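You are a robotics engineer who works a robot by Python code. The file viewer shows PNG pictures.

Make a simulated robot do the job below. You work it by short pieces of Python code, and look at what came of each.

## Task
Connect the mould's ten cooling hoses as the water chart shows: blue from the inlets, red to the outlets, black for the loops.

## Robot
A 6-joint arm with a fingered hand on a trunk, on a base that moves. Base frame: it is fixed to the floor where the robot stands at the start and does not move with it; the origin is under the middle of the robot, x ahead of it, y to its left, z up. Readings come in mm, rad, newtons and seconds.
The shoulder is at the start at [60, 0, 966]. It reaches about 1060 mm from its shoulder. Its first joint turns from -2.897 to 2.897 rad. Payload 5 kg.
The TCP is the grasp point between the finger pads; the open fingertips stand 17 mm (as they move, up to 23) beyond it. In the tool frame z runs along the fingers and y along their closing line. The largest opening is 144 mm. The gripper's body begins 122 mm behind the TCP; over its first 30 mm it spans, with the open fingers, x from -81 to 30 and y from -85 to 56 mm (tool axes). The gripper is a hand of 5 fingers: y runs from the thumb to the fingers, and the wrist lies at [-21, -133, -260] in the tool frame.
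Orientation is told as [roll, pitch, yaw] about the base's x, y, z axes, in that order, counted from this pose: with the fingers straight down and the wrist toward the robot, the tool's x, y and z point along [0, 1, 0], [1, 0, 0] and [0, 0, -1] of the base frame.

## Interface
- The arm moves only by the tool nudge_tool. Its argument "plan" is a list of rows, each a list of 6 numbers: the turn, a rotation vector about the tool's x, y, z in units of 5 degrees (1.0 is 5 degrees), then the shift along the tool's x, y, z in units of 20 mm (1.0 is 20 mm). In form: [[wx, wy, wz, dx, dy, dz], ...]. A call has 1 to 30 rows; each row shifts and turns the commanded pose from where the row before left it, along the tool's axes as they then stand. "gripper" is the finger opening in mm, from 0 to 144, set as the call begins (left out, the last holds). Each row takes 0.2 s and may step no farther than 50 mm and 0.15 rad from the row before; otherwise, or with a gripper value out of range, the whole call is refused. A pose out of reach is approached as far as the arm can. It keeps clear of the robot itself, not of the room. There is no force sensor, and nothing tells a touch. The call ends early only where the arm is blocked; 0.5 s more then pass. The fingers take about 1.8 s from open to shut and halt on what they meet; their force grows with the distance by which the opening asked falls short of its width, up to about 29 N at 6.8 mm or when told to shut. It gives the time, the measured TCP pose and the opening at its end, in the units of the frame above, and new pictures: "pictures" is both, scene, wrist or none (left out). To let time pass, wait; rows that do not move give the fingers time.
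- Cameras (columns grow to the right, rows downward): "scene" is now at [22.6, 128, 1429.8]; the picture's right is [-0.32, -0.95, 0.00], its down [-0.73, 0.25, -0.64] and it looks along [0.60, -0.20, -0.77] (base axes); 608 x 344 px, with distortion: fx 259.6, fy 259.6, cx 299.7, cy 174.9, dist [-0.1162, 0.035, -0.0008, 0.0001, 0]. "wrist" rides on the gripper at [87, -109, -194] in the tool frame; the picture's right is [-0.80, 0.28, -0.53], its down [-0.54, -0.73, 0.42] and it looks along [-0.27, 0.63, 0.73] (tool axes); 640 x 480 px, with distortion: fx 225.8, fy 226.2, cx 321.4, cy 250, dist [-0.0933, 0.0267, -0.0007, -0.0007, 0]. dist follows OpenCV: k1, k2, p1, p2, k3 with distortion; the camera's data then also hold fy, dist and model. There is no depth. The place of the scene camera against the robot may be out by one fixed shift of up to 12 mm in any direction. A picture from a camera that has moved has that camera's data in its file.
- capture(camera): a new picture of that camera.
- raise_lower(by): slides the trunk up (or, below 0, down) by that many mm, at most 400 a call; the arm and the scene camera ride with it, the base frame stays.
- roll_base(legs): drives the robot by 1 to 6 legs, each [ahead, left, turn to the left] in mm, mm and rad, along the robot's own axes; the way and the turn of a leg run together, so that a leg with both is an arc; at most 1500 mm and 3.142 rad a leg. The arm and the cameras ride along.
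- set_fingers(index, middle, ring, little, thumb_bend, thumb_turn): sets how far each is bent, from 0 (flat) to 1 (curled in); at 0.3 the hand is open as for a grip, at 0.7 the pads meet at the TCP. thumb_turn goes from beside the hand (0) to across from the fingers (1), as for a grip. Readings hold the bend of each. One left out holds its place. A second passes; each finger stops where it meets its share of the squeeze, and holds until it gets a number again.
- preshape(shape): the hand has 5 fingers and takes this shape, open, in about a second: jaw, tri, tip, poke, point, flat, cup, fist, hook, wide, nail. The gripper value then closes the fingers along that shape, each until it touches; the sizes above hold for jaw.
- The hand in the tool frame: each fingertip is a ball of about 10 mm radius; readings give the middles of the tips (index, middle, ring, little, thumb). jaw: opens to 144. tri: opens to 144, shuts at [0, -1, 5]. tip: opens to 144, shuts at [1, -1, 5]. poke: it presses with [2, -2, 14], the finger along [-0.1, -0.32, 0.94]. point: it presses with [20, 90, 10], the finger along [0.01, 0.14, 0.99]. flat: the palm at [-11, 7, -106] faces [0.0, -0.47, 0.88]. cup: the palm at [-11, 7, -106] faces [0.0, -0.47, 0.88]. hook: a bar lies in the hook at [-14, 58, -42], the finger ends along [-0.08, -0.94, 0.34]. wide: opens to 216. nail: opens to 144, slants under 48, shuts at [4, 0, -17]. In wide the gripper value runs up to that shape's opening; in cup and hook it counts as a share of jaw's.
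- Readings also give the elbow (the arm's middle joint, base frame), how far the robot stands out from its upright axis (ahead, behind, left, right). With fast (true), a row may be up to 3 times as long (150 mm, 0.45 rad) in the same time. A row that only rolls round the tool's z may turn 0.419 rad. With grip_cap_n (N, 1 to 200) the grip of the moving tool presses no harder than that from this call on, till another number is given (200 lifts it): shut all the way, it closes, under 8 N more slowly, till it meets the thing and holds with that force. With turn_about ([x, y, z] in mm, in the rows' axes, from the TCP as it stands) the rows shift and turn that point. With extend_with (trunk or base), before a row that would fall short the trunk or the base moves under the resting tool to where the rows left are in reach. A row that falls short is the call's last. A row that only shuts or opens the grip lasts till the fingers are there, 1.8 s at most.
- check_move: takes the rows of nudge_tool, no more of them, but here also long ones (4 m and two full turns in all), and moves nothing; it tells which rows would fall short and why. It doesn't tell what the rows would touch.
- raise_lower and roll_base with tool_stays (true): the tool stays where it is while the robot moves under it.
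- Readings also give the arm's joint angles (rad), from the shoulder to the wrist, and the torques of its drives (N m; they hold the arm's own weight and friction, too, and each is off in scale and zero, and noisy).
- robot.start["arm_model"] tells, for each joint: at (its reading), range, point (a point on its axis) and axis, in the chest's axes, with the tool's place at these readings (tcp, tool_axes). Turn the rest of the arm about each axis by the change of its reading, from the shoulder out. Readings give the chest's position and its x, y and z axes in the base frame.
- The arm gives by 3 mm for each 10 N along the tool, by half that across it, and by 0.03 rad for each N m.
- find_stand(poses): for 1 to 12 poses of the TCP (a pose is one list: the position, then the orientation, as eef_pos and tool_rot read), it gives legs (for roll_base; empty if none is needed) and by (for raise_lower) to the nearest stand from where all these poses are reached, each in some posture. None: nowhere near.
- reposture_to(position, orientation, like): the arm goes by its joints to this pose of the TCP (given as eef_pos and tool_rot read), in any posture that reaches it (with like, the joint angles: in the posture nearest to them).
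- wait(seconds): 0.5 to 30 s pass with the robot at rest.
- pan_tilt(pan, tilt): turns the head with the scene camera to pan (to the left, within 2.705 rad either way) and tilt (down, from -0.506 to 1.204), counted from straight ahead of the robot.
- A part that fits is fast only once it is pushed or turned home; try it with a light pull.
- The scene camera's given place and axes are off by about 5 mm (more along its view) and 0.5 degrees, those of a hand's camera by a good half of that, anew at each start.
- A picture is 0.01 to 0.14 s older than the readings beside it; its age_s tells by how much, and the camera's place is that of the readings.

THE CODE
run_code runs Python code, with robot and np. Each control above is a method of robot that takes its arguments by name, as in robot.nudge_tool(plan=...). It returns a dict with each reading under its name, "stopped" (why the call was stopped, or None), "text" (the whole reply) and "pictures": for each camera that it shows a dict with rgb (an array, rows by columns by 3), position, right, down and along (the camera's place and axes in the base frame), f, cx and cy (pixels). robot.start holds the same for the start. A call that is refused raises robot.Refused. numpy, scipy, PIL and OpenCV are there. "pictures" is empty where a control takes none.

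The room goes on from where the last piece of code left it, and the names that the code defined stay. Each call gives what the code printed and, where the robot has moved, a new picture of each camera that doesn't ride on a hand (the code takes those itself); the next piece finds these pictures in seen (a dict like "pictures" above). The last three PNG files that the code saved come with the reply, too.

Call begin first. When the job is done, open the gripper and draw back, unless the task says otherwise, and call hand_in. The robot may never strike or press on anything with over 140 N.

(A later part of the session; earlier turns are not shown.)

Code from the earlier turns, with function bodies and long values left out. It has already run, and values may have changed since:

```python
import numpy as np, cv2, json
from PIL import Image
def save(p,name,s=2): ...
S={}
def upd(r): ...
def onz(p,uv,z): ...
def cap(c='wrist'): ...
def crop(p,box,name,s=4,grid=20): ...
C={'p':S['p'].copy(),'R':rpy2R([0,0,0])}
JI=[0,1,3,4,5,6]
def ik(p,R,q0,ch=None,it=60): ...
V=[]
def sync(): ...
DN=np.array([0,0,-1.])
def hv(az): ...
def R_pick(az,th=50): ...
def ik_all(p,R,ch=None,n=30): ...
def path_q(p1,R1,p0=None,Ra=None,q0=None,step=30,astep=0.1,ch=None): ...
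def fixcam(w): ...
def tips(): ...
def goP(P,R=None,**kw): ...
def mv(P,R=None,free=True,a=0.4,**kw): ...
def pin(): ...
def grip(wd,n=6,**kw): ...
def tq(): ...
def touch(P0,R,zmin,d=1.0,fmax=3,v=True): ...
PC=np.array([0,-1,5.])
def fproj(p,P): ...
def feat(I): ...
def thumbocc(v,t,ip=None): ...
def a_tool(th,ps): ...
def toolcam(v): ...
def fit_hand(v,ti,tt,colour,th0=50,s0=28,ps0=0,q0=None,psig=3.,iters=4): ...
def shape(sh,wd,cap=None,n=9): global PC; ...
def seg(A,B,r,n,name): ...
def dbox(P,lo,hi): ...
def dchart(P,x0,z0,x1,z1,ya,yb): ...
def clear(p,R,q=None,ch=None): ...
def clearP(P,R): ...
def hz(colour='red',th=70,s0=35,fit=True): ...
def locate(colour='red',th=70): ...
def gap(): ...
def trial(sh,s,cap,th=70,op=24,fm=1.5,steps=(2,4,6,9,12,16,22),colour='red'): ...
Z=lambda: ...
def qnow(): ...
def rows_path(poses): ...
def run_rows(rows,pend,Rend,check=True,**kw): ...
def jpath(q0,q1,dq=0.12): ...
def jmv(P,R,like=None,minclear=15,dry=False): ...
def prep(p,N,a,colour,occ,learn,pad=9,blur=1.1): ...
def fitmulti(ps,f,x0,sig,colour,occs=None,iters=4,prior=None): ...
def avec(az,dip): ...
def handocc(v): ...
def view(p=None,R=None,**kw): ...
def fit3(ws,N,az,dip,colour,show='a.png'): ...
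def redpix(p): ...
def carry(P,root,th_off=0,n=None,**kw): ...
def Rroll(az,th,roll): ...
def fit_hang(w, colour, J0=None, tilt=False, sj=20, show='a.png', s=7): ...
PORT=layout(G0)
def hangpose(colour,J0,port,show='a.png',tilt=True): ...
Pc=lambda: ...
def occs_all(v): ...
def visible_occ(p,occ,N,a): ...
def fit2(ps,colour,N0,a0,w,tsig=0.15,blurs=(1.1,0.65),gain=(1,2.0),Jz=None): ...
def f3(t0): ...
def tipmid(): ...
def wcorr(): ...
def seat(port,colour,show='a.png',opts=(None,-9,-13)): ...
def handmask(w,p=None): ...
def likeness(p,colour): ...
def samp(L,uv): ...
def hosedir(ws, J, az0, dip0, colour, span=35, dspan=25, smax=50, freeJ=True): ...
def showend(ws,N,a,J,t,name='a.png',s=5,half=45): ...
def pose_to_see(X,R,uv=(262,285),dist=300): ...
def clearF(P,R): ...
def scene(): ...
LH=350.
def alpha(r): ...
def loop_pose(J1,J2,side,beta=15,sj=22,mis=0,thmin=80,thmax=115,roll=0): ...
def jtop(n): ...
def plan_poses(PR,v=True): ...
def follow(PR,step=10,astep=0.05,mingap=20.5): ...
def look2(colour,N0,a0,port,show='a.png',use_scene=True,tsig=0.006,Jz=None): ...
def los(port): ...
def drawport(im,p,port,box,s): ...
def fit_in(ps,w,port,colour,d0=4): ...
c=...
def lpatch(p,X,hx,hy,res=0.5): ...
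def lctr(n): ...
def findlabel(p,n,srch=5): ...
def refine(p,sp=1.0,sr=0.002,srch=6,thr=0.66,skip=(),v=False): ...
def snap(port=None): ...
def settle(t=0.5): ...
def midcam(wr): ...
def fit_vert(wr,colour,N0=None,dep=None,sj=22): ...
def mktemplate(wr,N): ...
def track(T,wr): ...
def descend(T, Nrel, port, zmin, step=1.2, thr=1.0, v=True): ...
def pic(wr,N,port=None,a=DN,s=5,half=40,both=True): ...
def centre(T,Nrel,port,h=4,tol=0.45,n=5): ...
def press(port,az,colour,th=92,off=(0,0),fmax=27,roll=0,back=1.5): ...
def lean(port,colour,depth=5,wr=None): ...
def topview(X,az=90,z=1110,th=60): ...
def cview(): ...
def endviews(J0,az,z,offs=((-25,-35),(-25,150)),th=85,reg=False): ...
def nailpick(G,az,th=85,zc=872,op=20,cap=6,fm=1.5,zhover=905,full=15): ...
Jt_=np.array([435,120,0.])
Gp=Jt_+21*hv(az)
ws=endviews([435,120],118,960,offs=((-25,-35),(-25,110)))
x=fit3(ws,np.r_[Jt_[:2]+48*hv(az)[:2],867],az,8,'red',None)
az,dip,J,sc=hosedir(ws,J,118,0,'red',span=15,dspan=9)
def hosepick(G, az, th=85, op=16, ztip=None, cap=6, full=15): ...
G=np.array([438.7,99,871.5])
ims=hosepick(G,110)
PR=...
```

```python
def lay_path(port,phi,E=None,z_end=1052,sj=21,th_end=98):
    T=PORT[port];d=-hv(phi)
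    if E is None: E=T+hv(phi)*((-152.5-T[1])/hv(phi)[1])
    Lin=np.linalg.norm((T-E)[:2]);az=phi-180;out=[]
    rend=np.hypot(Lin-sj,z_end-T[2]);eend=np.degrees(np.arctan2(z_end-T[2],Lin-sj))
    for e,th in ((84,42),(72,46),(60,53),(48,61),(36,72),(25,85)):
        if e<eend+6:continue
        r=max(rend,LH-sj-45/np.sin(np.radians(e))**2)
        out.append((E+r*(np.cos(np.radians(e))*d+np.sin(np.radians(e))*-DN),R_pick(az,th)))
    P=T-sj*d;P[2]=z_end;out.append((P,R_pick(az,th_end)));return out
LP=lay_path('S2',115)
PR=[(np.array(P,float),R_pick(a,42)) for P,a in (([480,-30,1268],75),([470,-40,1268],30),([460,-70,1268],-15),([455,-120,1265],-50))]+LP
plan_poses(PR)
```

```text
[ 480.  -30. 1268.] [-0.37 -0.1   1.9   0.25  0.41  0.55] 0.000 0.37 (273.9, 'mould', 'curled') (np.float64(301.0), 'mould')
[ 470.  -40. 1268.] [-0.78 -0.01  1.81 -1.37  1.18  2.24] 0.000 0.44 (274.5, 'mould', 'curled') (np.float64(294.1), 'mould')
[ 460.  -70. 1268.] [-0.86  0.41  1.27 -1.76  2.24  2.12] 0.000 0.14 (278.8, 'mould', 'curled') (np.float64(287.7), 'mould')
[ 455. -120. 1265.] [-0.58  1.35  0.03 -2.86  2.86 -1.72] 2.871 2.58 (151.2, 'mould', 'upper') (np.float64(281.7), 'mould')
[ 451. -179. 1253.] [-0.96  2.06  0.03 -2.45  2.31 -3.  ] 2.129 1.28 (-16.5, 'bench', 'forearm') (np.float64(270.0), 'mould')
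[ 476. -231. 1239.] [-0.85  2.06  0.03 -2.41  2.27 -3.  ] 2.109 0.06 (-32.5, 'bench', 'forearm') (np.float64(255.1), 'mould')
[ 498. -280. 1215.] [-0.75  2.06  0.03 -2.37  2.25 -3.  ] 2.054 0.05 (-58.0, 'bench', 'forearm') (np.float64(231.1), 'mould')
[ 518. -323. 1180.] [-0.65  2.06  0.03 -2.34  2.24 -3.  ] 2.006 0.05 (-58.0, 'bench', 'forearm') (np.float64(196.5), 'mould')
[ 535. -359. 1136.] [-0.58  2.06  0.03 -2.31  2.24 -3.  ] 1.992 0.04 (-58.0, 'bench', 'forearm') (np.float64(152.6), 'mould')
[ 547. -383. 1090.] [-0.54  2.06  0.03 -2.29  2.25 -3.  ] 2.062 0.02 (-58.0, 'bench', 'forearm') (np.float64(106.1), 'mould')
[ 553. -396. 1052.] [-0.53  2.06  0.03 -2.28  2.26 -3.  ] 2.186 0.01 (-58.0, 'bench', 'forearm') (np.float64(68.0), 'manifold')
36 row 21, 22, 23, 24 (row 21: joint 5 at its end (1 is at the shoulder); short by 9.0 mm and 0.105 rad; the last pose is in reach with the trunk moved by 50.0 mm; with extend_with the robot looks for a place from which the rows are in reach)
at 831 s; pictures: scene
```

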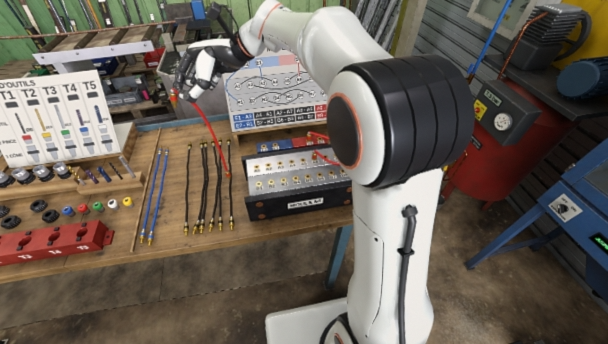

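```python
def chest_at(x,y,z):
    T=np.eye(4);T[:3,3]=[x,y,z];return T
def margin(q): return min(2.86-abs(q[4]),(2.86-abs(q[5]))*1.0,3.0-abs(q[6]),q[1]+0.3,2.5-q[3],(q[3]-0.35))
def eval_stand(PR,x,y,z,q0=None):
    ch=chest_at(x,y,z);P,R=PR[0];p0,Ra=P-R@PC,R
    starts=[ik(p0,Ra,q0,ch)] if q0 is not None else [(q,0) for q in ik_all(p0,Ra,ch,n=6)]
    best=(-9,None)
    for q,e in starts:
        if e>2e-3:continue
        m=margin(q);qs=q;pa,Rb=p0,Ra
        for P,R in PR[1:]:
            Q,E=path_q(P-R@PC,R,pa,Rb,q,step=90,astep=0.3,ch=ch);pa,Rb=P-R@PC,R;q=Q[-1]
            if E.max()>3e-3:m=-1;break
            m=min(m,min(margin(u) for u in Q))
        if m>best[0]:best=(m,qs)
    return best
def best_stand(PR,xs=(-220,-130,-40),ys=(-450,-330,-200,-70,60),zs=(1115,1175),q0=None):
    out=[]
    for z in zs:
        for x in xs:
            row=[eval_stand(PR,x,y,z,q0)[0] for y in ys];print('z',z,'x',x,np.round(row,2));out+=[(m,x,y,z) for m,y in zip(row,ys)]
    return max(out)
import time;t_=time.time()
print(best_stand([(Pc(),C['R'])]+PR,q0=qnow()),time.time()-t_)
```

```text
z 1115 x -220 [-1 -1 -1 -1 -1]
z 1115 x -130 [-1 -1 -1 -1 -1]
z 1115 x -40 [-1.   -1.   -1.   -0.39 -1.  ]
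z 1175 x -220 [-1 -1 -1 -1 -1]
z 1175 x -130 [-1 -1 -1 -1 -1]
z 1175 x -40 [-1.   -1.   -0.26 -0.37 -1.  ]
(np.float64(-0.2597405662894979), -40, -200, 1175) 2.518829584121704
at 831 s; pictures: none, as the robot has not moved
```

```python
def walk(T,az,e,th,r=None):
    r=LH-21-4 if r is None else r
    return np.array(T,float)+r*(np.cos(np.radians(e))*hv(az)-DN*np.sin(np.radians(e))),R_pick(az,th)
cur=[(Pc(),C['R'])]
TA=[520,-70,885]
PA=[walk(TA,a,e,th) for a,e,th in ((118,68,48),(125,50,60),(140,40,72),(165,36,80),(190,36,86),(215,37,92),(232,37,96))]+[(np.array([385,-360,1075.]),R_pick(245,100)),(PORT['B8']-21*hv(255)+[0,0,81],R_pick(255,100))]
print(best_stand(cur+PA,xs=(-300,-220,-130),ys=(-550,-450,-330,-200),q0=qnow()))
TB=[360,-30,885]
PB=[(np.array(P,float),R_pick(a,42)) for P,a in (([470,0,1262],75),([440,0,1255],30),([430,-30,1235],-5))]+[walk(TB,a,e,th) for a,e,th in ((-12,62,52),(-22,48,66),(-38,40,78),(-52,38,88))]+[(np.array([530,-310,1085.]),R_pick(-60,95)),(PORT['S2']-21*hv(-63)+[0,0,81],R_pick(-63,100))]
print(best_stand(cur+PB,xs=(-130,-80,-30),q0=qnow()))
```

```text
z 1115 x -300 [-9 -9 -1 -1]
z 1115 x -220 [-1 -1 -1 -1]
z 1115 x -130 [-1 -1 -1 -1]
z 1175 x -300 [-9 -1 -1 -1]
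z 1175 x -220 [-1 -1 -1 -1]
z 1175 x -130 [-1 -1 -1 -1]
(-1, -130, -200, 1175)
z 1115 x -130 [-1 -1 -1 -1 -1]
z 1115 x -80 [-1.    0.02 -0.18 -1.   -1.  ]
z 1115 x -30 [ 0.12 -0.09 -0.33 -0.49 -1.  ]
z 1175 x -130 [-1 -1 -1 -1 -1]
z 1175 x -80 [ 0.14  0.06 -0.14 -0.29 -1.  ]
z 1175 x -30 [ 0.19 -0.05 -0.3  -1.   -1.  ]
(np.float64(0.18987962988528737), -30, -450, 1175)
at 831 s; pictures: none, as the robot has not moved
```

```python
def stand(x,y,z=None,stay=True):
    if z is not None and abs(z-S['r']['chest position'][2])>8:
        upd(robot.raise_lower(by=float(z-S['r']['chest position'][2]),tool_stays=stay))
    bx,by,h=S['r']['robot x, y, heading'];d=np.array([x-bx,y-by]);c,s_=np.cos(h),np.sin(h)
    if np.linalg.norm(d)>10: r=upd(robot.roll_base(legs=[[float(c*d[0]+s_*d[1]),float(-s_*d[0]+c*d[1]),float(-h)]],tool_stays=stay))
    sync();print('stand',S['r']['robot x, y, heading'],S['r']['chest position'],qnow()[JI])
s=cap('scene');print('cabinet foot',onz(s,(437,205),0),'table leg',onz(s,(330,290),0))
stand(-70,-440,1172);print(gap(),pin());plan_poses(PB)
```

```text
cabinet foot [  732.42 -1435.21    -0.  ] table leg [ 312.19 -471.39    0.  ]
stand [-73.3, -443.3, -0.008] [-71.3, -439.0, 1173.1] [-0.37  0.17  1.79  0.92  0.9  -0.73]
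21.40140182324513 [ 489.9   -31.57 1248.75]
[ 470.    0. 1262.] [-0.76 -0.05  2.02 -0.92  0.31  1.95] 0.000 0.90 (270.9, 'mould', 'curled') (np.float64(306.3), 'mould')
[ 440.    0. 1255.] [-1.14  0.19  1.75 -1.5   1.47  2.46] 0.000 0.24 (267.8, 'mould', 'curled') (np.float64(294.3), 'mould')
[ 430.  -30. 1235.] [-1.15  0.52  1.34 -1.67  2.21  2.36] 0.000 0.11 (252.7, 'mould', 'curled') (np.float64(264.1), 'mould')
[ 509.  -62. 1172.] [-0.97  0.7   1.14 -1.54  2.18  2.23] 0.000 0.06 (200.7, 'mould', 'curled') (np.float64(194.7), 'mould')
[ 562. -111. 1127.] [-0.78  0.9   0.83 -1.51  2.4   1.91] 0.000 0.10 (168.4, 'mould', 'curled') (np.float64(145.0), 'mould')
[ 556. -183. 1094.] [-0.61  0.92  0.81 -1.43  2.59  1.8 ] 0.000 0.05 (141.6, 'mould', 'curled') (np.float64(110.0), 'manifold')
[ 518. -232. 1085.] [-0.48  0.81  1.01 -1.18  2.55  1.93] 0.000 0.07 (131.1, 'manifold', 'thumb') (np.float64(101.1), 'mould')
[ 530. -310. 1085.] [-0.3   0.78  1.04 -1.11  2.57  1.84] 0.000 0.06 (130.7, 'manifold', 'thumb') (np.float64(101.0), 'mould')
[ 552. -397. 1052.] [-0.13  0.85  1.02 -1.08  2.52  1.73] 0.000 0.04 (96.4, 'wchart', 'cam') (np.float64(68.3), 'manifold')
33 row 5 (row 5: the arm can't take that pose from this posture; short by 6.0 mm and 0.105 rad; another posture of the arm reaches the last pose; with extend_with the robot looks for a place from which the rows are in reach)
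at 840 s; pictures: scene
```

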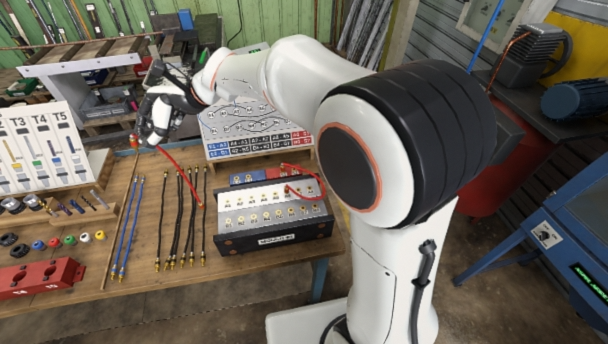

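```python
PB2=[(np.array(P,float),R_pick(a,th)) for P,a,th in (([485,-15,1258],98,48),([475,0,1258],80,52),([455,0,1258],58,48),([440,0,1255],30,43))]+PB[2:]
plan_poses(PB2[:5]);follow(PB2[:5],step=14,astep=0.05,mingap=19.5);print(gap(),qnow()[JI])
s=scene();crop(s,(100,90,340,290),'b.png',4);
```

```text
[ 485.  -15. 1258.] [-0.53  0.04  1.88  0.61  0.48 -0.04] 0.000 0.25 (275.2, 'mould', 'curled') (np.float64(297.7), 'mould')
[ 475.    0. 1258.] [-0.75 -0.    1.89 -0.57  0.47  1.36] 0.000 0.39 (281.9, 'mould', 'curled') (np.float64(303.3), 'mould')
[ 455.    0. 1258.] [-0.95  0.    1.92 -1.23  0.85  2.15] 0.000 0.29 (276.0, 'mould', 'curled') (np.float64(300.0), 'mould')
[ 440.    0. 1255.] [-1.14  0.2   1.74 -1.49  1.47  2.43] 0.000 0.13 (269.2, 'mould', 'curled') (np.float64(294.3), 'mould')
[ 430.  -30. 1235.] [-1.15  0.52  1.34 -1.67  2.21  2.36] 0.000 0.11 (252.7, 'mould', 'curled') (np.float64(264.1), 'mould')
18 None
19.774984197212397 [-1.15  0.52  1.34 -1.67  2.21  2.35]
at 852 s; pictures: scene, b.png
```

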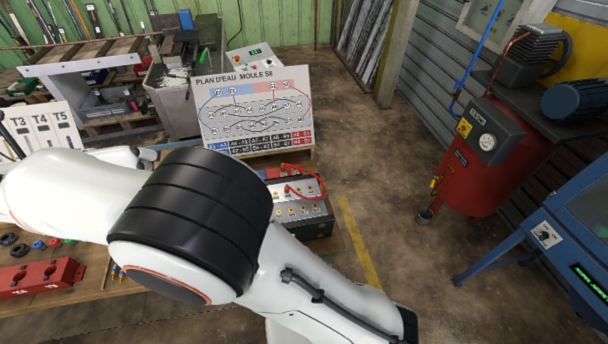

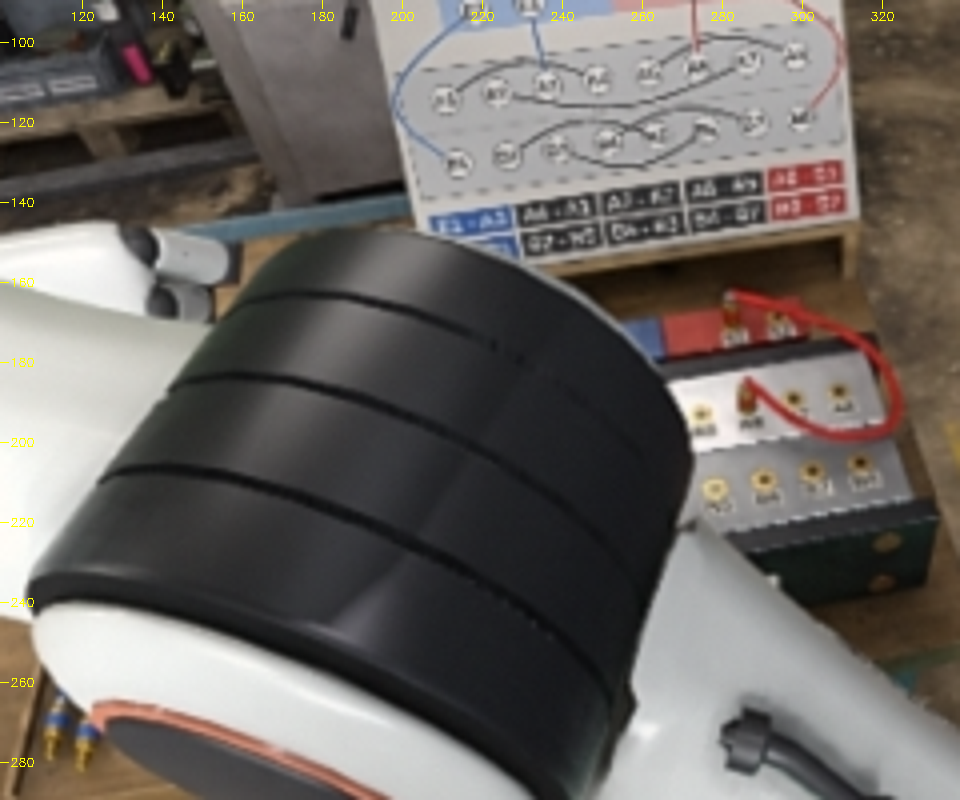

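```python
a=Z();Image.fromarray(a).resize((600,600)).save('a.png');save(V[-1],'b.png',1.2);print(gap(),tips()[[0,4]],S['r']['grip_width'])
```

```text
19.774984197212397 [[  4.2   9.  -15.8]
 [  2.5 -10.6 -17.8]] 0.3
at 853 s; pictures: scene, a.png, b.png
```

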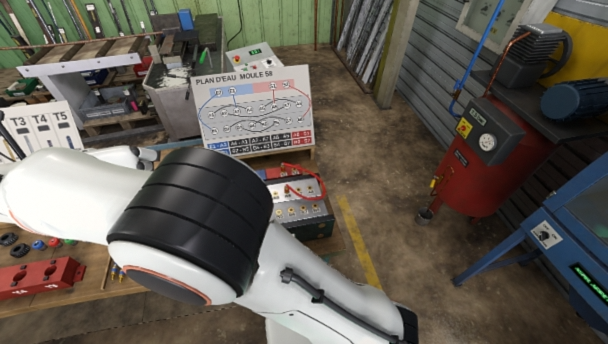

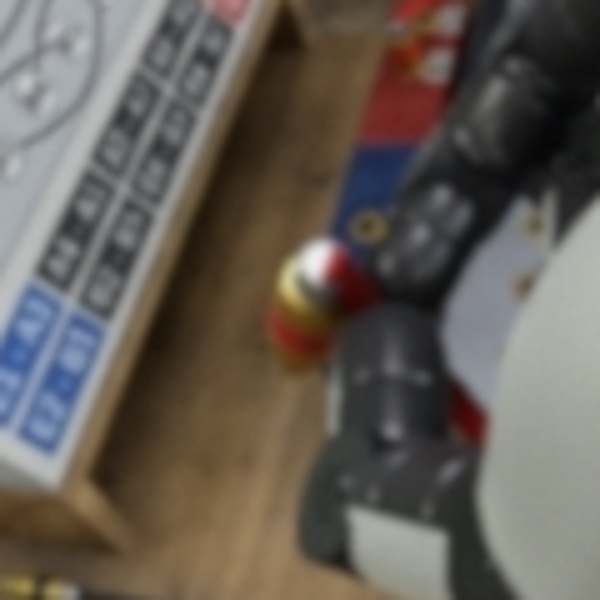

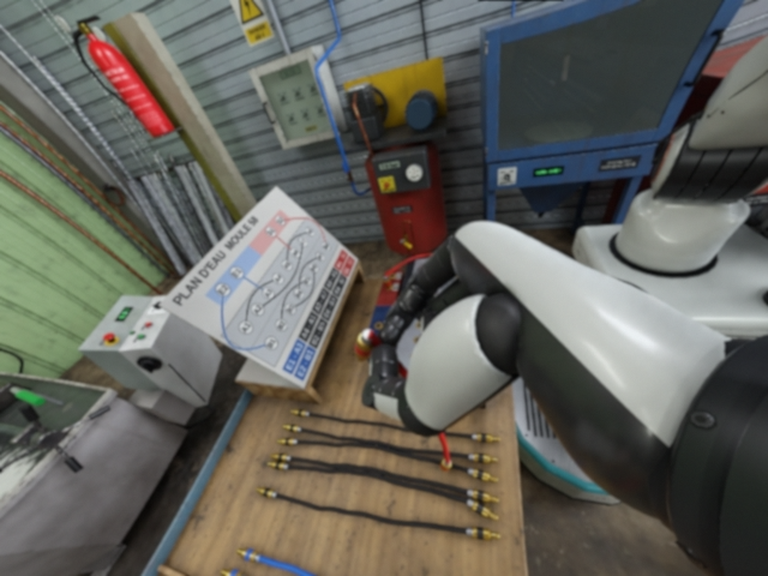

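```python
w=fixcam(V[-1]);print(onz(w,(447/1.2,464/1.2),905))
TB=[385,-30,885]
PR=[walk(TB,a,e,th) for a,e,th in ((-12,72,42),(-25,58,48),(-42,46,58),(-55,39,66))]+[(np.array([500,-290,1060.]),R_pick(-62,72))]
plan_poses(PR);follow(PR,step=14,astep=0.05,mingap=18.5);print(gap())
a=Z();Image.fromarray(a).resize((600,600)).save('a.png');s=scene();crop(s,(140,110,340,270),'b.png',4);
```

```text
[401.53 -16.65 905.  ]
[ 483.  -51. 1194.] [-1.05  0.65  1.24 -1.66  2.2   2.39] 0.000 0.05 (210.7, 'mould', 'curled') (np.float64(219.0), 'mould')
[ 541. -103. 1161.] [-0.88  0.82  0.99 -1.67  2.37  2.22] 0.000 0.10 (179.0, 'mould', 'curled') (np.float64(177.5), 'mould')
[ 553. -181. 1119.] [-0.71  0.89  0.9  -1.6   2.55  2.12] 0.000 0.05 (148.3, 'mould', 'curled') (np.float64(135.2), 'manifold')
[ 530. -237. 1090.] [-0.58  0.83  1.03 -1.37  2.51  2.24] 0.000 0.08 (130.7, 'mould', 'curled') (np.float64(105.8), 'mould')
[ 500. -290. 1060.] [-0.48  0.72  1.26 -1.1   2.29  2.42] 0.000 0.10 (104.4, 'manifold', 'thumb') (np.float64(76.2), 'mould')
11 None
19.774984197212397
at 862 s; pictures: scene, a.png, b.png
```

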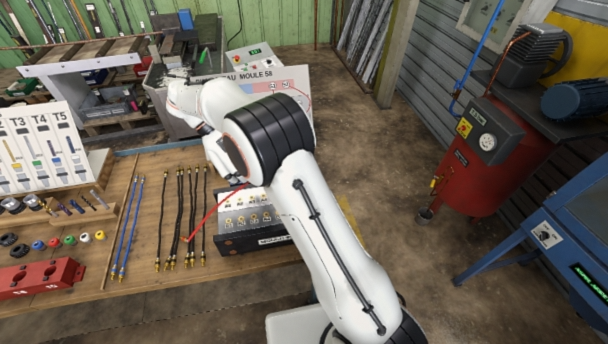

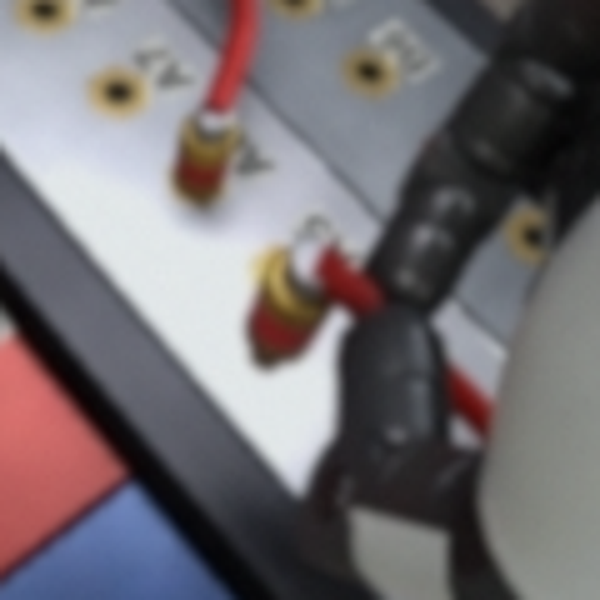

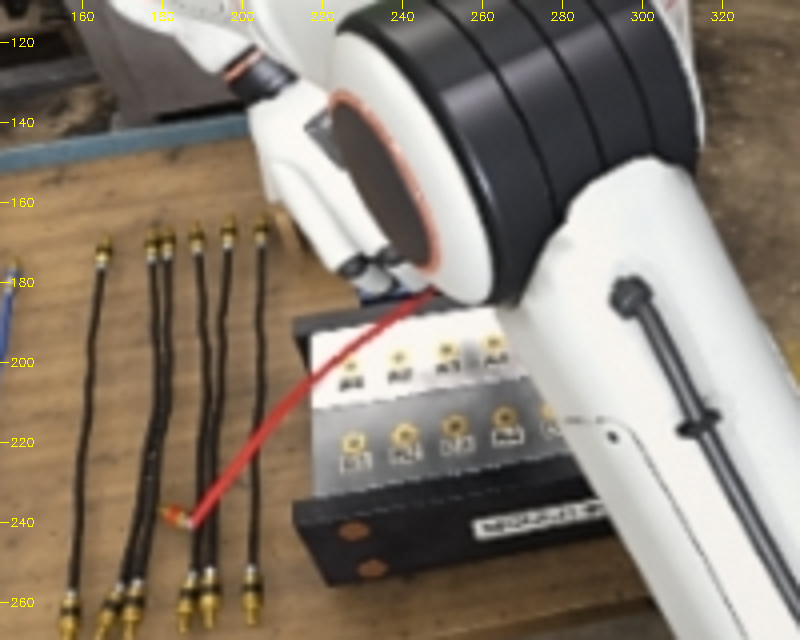

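```python
PR=[(np.array([525,-340,1070.]),R_pick(-63,78)),(PORT['S2']-20*hv(-63)+[3,0,88],R_pick(-63,88))]
plan_poses(PR);follow(PR,step=10,astep=0.05,mingap=18.5);print(gap())
settle();wr=snap('S2');N,e=fit_vert(wr,'red');print(wr['n'],N-PORT['S2'],e,N+[0,0,48]-midcam(wr)[0]);Image.fromarray(pic(wr,N,'S2',half=60,s=5)).save('a.png')
```

```text
[ 525. -340. 1070.] [-0.36  0.72  1.21 -1.1   2.32  2.25] 0.000 0.09 (115.4, 'manifold', 'thumb') (np.float64(86.1), 'mould')
[ 555. -398. 1059.] [-0.2   0.8   1.09 -1.1   2.39  1.98] 0.000 0.10 (106.9, 'manifold', 'thumb') (np.float64(75.3), 'manifold')
4 None
19.774984197212397
5 [ 4.9  -0.01 45.08] 0.3171057105064392 [  8.81 -17.08   4.71]
at 871 s; pictures: scene, a.png
```

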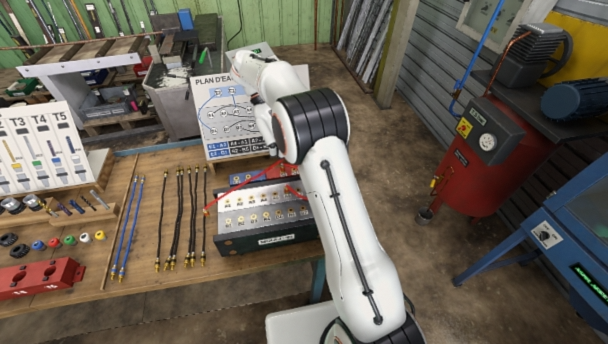

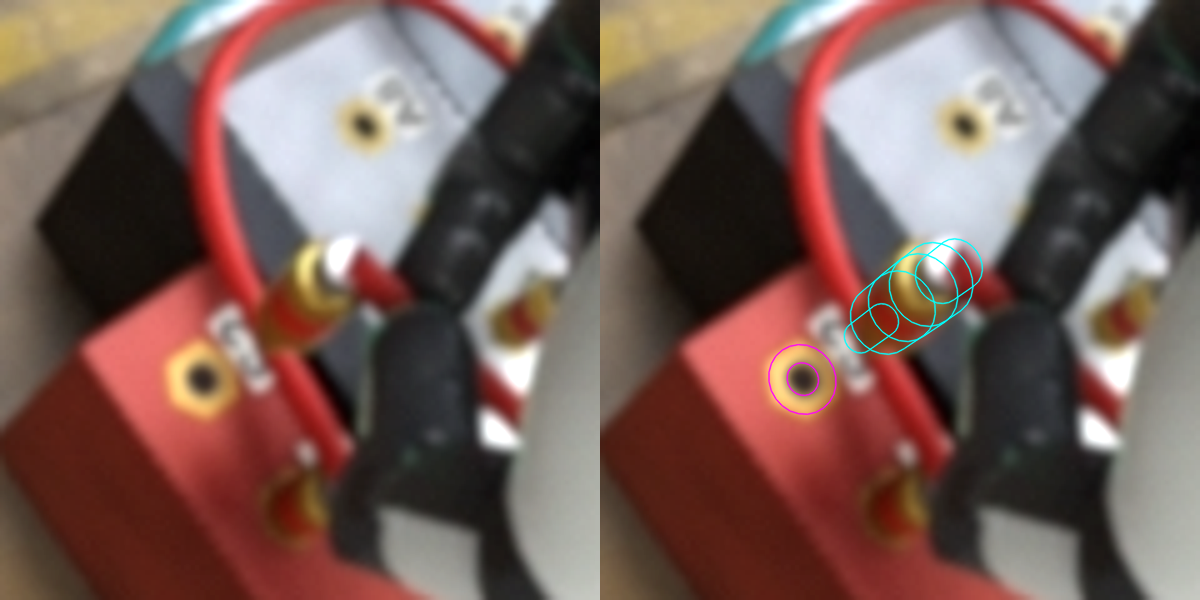

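```python
PR=[(PORT['S2']-19*hv(-58)+[4,0,76],R_pick(-58,100)),(PORT['S2']-19*hv(-56)+[5,0,68],R_pick(-56,112))]
plan_poses(PR);follow(PR,step=6,astep=0.05,mingap=18.5);print(gap())
settle();wr=snap('S2');N,e=fit_vert(wr,'red');print(wr['n'],N-PORT['S2'],e,N+[0,0,48]-midcam(wr)[0]);Image.fromarray(pic(wr,N,'S2',half=50,s=6)).save('a.png')
```

```text
[ 555. -399. 1047.] [-0.15  0.85  1.02 -1.1   2.49  1.69] 0.000 0.10 (87.6, 'wchart', 'cam') (np.float64(63.2), 'manifold')
[ 556. -400. 1039.] [-0.09  0.96  0.88 -1.26  2.78  1.28] 0.000 0.16 (53.6, 'wchart', 'cam') (np.float64(55.2), 'manifold')
4 None
19.774984197212397
3 [ 4.54  0.22 15.33] 0.1846616417169571 [ 10.51 -15.7   -5.45]
at 879 s; pictures: scene, a.png
```

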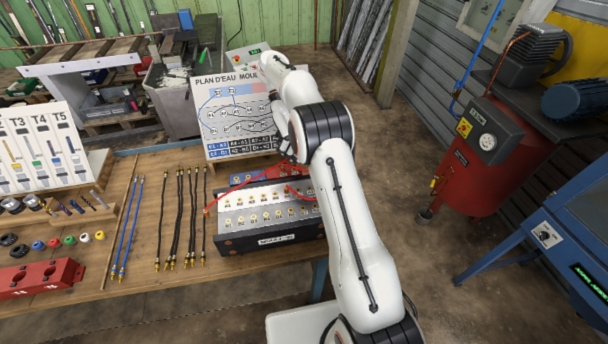

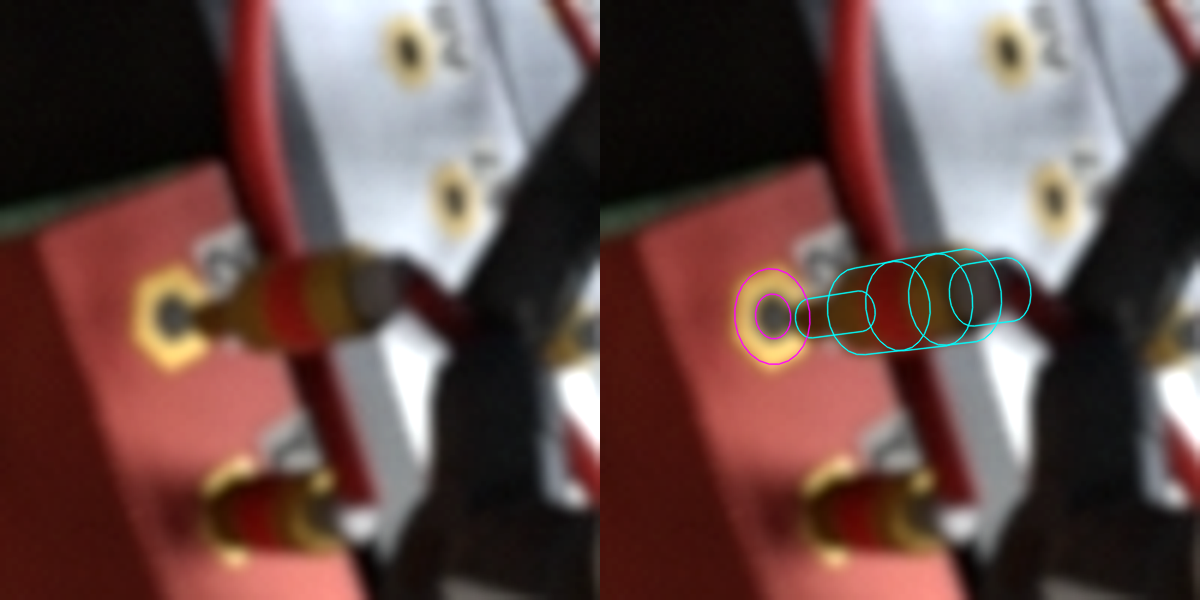

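```python
def descend(T,Nrel,port,zmin,step=1.2,thr=1.0,v=True):
    log=[]
    for k in range(30):
        goP(Pc()+[0,0,-step],quiet=True);wr=snap(port);up,ac=track(T,wr);Nf=wr['position']+Nrel-PORT[port];log.append((Nf[2],up,ac))
        base=np.clip(np.median([l[1] for l in log[:-1]]),-0.5,0.5) if len(log)>2 else 0
        if up-base>thr or abs(ac)>2.5 or Nf[2]<zmin:break
    if v:print('  ',' '.join('%.1f:%.1f/%.1f'%l for l in log))
    return wr,Nf,up-base
def retemplate(port,colour,N0,dep):
    settle();wr=snap(port);N,e=fit_vert(wr,colour,wr['position']+N0,dep=dep);return wr,mktemplate(wr,N),N-wr['position']
def place(port,colour,tdir,N=None,side=None):
    settle();wr=snap(port);N,e=fit_vert(wr,colour,N);tgt=PORT[port]+np.r_[tdir,8]
    d=tgt-N;goP(Pc()+[d[0],d[1],0],step=4,quiet=True);goP(Pc()+[0,0,d[2]],step=4,quiet=True)
    settle();wr=snap(port);N,e=fit_vert(wr,colour,tgt);print('marks',wr['n'],'at',N-PORT[port],'e %.2f'%e,'swivel-tips',N+[0,0,48]-midcam(wr)[0],'gap %.1f'%gap())
    T=mktemplate(wr,N);Nrel=N-wr['position'];ims=[pic(wr,N,port)]
    wr2,Nf,up=descend(T,Nrel,port,-9)
    zc=Nf[2]+up;print('touch at %.1f'%zc)
    if up<1.0 or abs(zc)>7.5:
        goP(Pc()+[0,0,10],step=4);Image.fromarray(np.hstack(ims+[pic(wr2,PORT[port]+Nf,port)])).save('a.png');raise RuntimeError('no clean touch')
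    Nrel=Nrel*(1+zc/abs(Nrel[2]));goP(Pc()+[0,0,6.5],step=3)
    S['Nrel']=Nrel;S['ims']=ims;return drop(port,colour)
def drop(port,colour,off=(0,0)):
    Nrel=S['Nrel'];ims=S['ims'][:1];off=np.r_[off,0]
    wr=centre(None,Nrel-off,port,n=1,tol=0);wr,T,Nrel=retemplate(port,colour,Nrel,np.linalg.norm(Nrel));wr=centre(T,Nrel-off,port,h=3)
    wr2,Nf,up=descend(T,Nrel,port,-7.5,thr=1.3);dep=-(Nf[2]+up);print(port,'nose depth %.1f'%dep,'xy',Nf[:2])
    S['T'],S['Nrel']=T,Nrel;Image.fromarray(np.hstack(ims+[pic(wr2,PORT[port]+Nf+[0,0,up],port)])).save('a.png');return dep
def centre(T,Nrel,port,h=4,tol=0.45,n=5):
    for k in range(n):
        settle();wr=snap(port);e=wr['position']+Nrel-PORT[port]
        if T is not None:
            up,ac=track(T,wr)
            if abs(up)>0.9 or abs(ac)>0.7: print('  plug shifted in hand: up %.1f across %.1f'%(up,ac))
        if np.hypot(e[0],e[1])<tol and abs(e[2]-h)<2.5:break
        g=1 if np.hypot(e[0],e[1])>1.5 else 0.7
        goP(Pc()+[-g*e[0],-g*e[1],h-e[2] if abs(e[2]-h)>1.5 else 0],step=4,quiet=True)
    if T is not None:print('  centred',e,k)
    return wr
place('S2','red',(11,-2),N)
```

```text
marks 2 at [11.55 -1.2   7.72] e 0.20 swivel-tips [ 10.57 -15.78  -5.18] gap 19.8
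   5.6:-0.5/-0.4 4.2:0.0/-0.5 2.5:0.1/-0.7 1.8:-0.4/-0.1 0.2:-0.1/-0.5 -0.1:-0.4/-0.4 -0.7:0.3/-0.7 -1.2:0.6/-0.7 -1.9:2.0/-0.9
touch at 0.1
  centred [-0.06  0.05  4.58] 2
   2.8:-0.3/-0.1 1.5:-0.1/-0.4 0.3:-0.4/0.0 -0.7:0.0/-0.5 -2.4:0.5/-0.5 -3.1:1.6/-0.8
S2 nose depth 1.4 xy [-1.04  1.69]
at 905 s; pictures: scene, a.png
```

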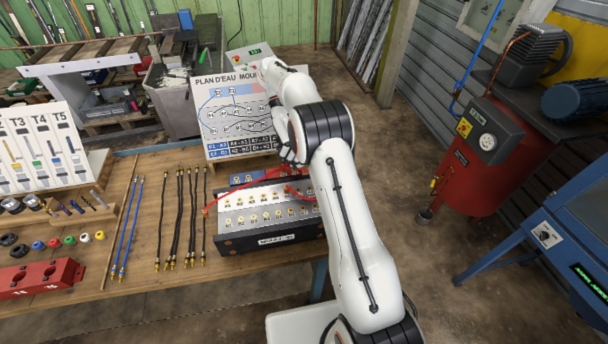

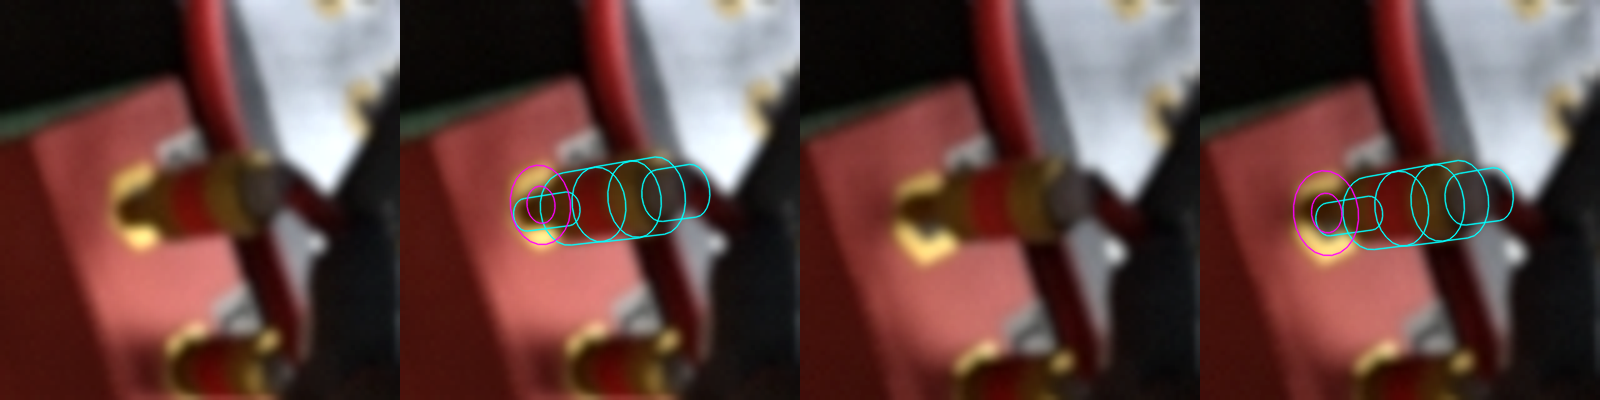

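```python
import inspect
names=['goP','mv','jmv','place','drop','lean','press','seat','hosepick','nailpick','endviews','loop_pose','jtop','track','centre','descend','look2','snap','fit_vert','touch']
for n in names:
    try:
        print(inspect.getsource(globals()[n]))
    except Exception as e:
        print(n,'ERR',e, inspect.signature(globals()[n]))
```

```text
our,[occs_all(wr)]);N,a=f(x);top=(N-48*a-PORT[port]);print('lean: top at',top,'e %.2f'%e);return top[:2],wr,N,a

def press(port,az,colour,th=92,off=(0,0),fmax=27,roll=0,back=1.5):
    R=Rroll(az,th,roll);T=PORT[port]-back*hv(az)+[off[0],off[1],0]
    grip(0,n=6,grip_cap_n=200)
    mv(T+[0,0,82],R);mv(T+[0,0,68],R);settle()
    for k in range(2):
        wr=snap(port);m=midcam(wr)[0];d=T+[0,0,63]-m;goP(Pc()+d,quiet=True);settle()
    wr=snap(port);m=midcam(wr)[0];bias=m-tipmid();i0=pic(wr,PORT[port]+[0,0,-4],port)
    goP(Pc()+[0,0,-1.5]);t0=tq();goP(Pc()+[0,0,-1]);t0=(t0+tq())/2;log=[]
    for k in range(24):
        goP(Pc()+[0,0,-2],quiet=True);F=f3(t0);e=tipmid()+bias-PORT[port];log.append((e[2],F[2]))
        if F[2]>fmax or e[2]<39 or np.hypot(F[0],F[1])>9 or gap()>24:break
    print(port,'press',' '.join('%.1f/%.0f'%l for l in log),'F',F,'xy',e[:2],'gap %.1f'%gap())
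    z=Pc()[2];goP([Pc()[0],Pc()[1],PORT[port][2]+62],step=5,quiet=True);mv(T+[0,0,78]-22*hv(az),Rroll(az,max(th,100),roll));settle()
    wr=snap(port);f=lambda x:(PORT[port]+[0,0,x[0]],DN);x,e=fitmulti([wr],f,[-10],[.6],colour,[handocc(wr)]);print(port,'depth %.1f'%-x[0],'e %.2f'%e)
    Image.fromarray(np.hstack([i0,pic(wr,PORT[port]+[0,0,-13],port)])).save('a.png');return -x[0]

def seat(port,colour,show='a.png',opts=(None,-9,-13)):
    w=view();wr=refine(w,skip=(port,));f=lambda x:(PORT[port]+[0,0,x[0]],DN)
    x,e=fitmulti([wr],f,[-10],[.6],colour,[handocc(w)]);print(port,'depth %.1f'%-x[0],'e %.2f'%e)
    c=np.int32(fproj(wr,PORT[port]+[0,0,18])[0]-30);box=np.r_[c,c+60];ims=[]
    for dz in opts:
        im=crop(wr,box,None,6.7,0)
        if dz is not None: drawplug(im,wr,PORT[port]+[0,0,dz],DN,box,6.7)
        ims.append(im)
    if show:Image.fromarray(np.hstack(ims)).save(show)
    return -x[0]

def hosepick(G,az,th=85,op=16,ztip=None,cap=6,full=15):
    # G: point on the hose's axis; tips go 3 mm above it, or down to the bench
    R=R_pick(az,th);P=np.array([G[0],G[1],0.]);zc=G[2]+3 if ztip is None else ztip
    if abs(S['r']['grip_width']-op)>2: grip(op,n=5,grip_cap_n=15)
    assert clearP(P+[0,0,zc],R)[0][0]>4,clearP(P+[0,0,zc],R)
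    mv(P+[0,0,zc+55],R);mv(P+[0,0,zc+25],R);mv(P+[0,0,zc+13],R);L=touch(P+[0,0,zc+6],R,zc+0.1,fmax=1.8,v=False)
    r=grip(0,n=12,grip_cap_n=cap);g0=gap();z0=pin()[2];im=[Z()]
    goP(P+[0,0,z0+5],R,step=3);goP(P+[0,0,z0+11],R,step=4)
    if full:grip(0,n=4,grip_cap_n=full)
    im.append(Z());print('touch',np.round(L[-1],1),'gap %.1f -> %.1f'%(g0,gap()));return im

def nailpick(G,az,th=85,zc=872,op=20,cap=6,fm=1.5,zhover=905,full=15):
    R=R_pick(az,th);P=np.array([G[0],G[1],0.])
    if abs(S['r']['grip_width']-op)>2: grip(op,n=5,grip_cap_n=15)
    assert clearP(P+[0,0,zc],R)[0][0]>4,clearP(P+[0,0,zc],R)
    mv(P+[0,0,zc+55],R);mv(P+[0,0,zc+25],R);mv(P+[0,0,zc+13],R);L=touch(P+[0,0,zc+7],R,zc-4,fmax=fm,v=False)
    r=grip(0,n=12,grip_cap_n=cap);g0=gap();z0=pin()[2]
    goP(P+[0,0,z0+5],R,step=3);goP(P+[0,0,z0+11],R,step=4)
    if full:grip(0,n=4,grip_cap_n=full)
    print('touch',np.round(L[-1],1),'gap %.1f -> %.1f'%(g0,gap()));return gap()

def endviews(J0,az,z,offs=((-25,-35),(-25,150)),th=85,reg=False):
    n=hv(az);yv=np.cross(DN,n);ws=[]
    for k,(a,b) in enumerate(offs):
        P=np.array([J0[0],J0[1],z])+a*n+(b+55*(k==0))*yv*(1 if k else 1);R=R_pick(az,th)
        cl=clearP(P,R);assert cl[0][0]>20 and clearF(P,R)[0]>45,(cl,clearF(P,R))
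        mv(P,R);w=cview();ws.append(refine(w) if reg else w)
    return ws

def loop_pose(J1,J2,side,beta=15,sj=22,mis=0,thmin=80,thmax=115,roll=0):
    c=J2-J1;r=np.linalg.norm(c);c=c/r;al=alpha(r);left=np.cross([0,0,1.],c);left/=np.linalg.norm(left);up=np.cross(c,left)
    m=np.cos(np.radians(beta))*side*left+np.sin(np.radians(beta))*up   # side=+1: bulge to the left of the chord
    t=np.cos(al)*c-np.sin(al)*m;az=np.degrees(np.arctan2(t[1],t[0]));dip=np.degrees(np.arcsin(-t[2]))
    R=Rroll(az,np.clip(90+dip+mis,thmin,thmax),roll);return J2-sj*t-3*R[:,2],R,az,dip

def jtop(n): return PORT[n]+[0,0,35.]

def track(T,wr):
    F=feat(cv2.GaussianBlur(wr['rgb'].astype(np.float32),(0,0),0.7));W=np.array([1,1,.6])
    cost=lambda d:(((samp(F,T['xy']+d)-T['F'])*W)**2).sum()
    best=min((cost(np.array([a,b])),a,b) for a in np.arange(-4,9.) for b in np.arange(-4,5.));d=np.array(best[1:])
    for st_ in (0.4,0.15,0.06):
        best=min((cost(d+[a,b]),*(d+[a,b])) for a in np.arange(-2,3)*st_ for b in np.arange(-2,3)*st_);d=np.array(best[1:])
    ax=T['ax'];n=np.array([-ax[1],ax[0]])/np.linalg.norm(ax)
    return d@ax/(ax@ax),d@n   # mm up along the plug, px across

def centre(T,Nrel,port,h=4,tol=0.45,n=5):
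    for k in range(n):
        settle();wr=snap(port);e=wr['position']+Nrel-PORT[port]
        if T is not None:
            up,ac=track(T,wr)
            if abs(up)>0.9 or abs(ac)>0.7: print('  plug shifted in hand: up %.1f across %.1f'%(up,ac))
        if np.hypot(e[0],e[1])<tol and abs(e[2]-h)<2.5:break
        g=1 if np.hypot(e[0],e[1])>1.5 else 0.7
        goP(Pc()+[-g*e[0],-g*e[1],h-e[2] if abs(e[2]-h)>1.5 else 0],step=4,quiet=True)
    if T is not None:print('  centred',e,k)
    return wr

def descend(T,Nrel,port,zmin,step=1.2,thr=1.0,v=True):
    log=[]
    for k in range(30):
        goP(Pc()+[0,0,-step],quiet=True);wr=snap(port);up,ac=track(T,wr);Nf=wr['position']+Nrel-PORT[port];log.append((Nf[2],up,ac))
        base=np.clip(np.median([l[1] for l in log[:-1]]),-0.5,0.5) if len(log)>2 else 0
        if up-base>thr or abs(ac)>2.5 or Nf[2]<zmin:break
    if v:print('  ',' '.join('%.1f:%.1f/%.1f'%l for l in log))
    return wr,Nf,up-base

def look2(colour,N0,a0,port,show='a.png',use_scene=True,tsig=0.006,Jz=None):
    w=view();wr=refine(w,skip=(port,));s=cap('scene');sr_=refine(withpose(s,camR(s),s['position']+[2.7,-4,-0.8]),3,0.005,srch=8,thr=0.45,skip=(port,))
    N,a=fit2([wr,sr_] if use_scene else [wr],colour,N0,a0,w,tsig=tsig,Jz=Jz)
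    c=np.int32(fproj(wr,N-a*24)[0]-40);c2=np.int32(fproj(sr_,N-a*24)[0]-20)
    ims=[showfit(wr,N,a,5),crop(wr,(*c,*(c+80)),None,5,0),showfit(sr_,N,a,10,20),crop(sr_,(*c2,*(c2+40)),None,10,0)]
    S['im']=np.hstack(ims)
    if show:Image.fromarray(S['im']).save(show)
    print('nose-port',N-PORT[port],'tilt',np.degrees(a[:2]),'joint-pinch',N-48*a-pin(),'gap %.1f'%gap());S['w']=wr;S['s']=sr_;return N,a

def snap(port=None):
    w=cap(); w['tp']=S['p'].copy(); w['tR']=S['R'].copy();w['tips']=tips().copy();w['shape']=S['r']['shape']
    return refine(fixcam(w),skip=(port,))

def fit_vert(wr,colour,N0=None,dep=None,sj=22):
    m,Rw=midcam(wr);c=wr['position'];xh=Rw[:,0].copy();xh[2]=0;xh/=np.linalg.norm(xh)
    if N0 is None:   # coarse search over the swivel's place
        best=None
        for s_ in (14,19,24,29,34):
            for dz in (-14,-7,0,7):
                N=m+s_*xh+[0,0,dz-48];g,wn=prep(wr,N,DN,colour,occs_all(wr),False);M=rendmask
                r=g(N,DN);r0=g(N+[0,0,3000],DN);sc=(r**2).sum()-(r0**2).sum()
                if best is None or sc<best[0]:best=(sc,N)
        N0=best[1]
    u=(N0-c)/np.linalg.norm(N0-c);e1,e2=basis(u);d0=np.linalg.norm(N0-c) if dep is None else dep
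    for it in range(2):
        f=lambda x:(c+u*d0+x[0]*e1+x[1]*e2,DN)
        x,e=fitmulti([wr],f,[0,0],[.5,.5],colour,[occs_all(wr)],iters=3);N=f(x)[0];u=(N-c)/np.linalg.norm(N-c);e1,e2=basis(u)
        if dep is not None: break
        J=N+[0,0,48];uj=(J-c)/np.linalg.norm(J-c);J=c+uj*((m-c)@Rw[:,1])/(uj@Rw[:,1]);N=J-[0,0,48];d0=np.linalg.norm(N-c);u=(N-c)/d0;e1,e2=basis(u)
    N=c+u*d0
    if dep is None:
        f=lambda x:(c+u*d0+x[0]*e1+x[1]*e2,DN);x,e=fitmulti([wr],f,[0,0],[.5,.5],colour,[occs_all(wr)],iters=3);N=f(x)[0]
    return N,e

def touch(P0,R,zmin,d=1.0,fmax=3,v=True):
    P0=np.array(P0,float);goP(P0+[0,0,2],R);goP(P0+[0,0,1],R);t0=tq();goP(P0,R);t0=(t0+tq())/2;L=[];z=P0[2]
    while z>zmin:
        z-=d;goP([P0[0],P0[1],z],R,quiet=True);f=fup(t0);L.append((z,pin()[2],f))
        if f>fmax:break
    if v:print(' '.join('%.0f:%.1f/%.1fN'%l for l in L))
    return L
at 905 s; pictures: none, as the robot has not moved
```

```python
goP(Pc()+[0,0,7],step=3);settle()
wr=snap('S2');N=wr['position']+S['Nrel'];print(N-PORT['S2'],wr['n'],gap())
a=pic(wr,N,'S2',s=6,half=45);Image.fromarray(a).save('a.png');save(wr,'b.png',1.5)
s=scene();c=fproj(s,PORT['S2']+[0,0,25])[0];crop(s,(c[0]-50,c[1]-40,c[0]+50,c[1]+40),'c.png',8)
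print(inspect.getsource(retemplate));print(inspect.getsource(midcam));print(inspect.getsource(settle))
```

```text
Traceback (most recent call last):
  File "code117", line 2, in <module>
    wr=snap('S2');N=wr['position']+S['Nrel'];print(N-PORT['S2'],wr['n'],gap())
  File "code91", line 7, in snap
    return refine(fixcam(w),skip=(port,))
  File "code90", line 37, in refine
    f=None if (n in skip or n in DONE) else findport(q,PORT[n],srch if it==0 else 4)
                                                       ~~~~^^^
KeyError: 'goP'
at 907 s; pictures: scene
```

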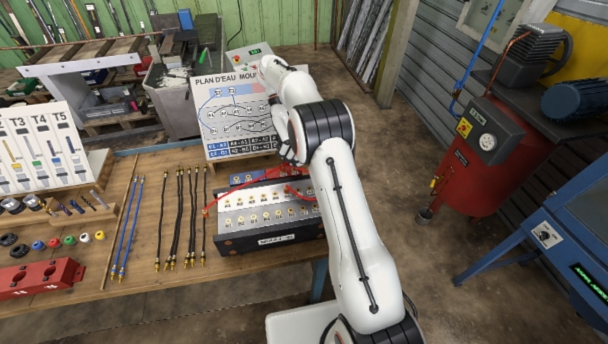

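```python
names=list(PORT.keys());print(names)
settle();wr=snap('S2');N=wr['position']+S['Nrel'];print(N-PORT['S2'],wr['n'],gap())
Image.fromarray(pic(wr,N,'S2',s=6,half=45)).save('a.png');save(wr,'b.png',1.5)
s=scene();c=fproj(s,PORT['S2']+[0,0,25])[0];crop(s,(c[0]-50,c[1]-40,c[0]+50,c[1]+40),'c.png',8)
```

```text
['A1', 'B1', 'A2', 'B2', 'A3', 'B3', 'A4', 'B4', 'A5', 'B5', 'A6', 'B6', 'A7', 'B7', 'A8', 'B8', 'E2', 'E1', 'S1', 'S2']
[0.09 1.07 4.57] 4 19.774984197212397
at 908 s; pictures: scene, a.png, b.png, c.png
```

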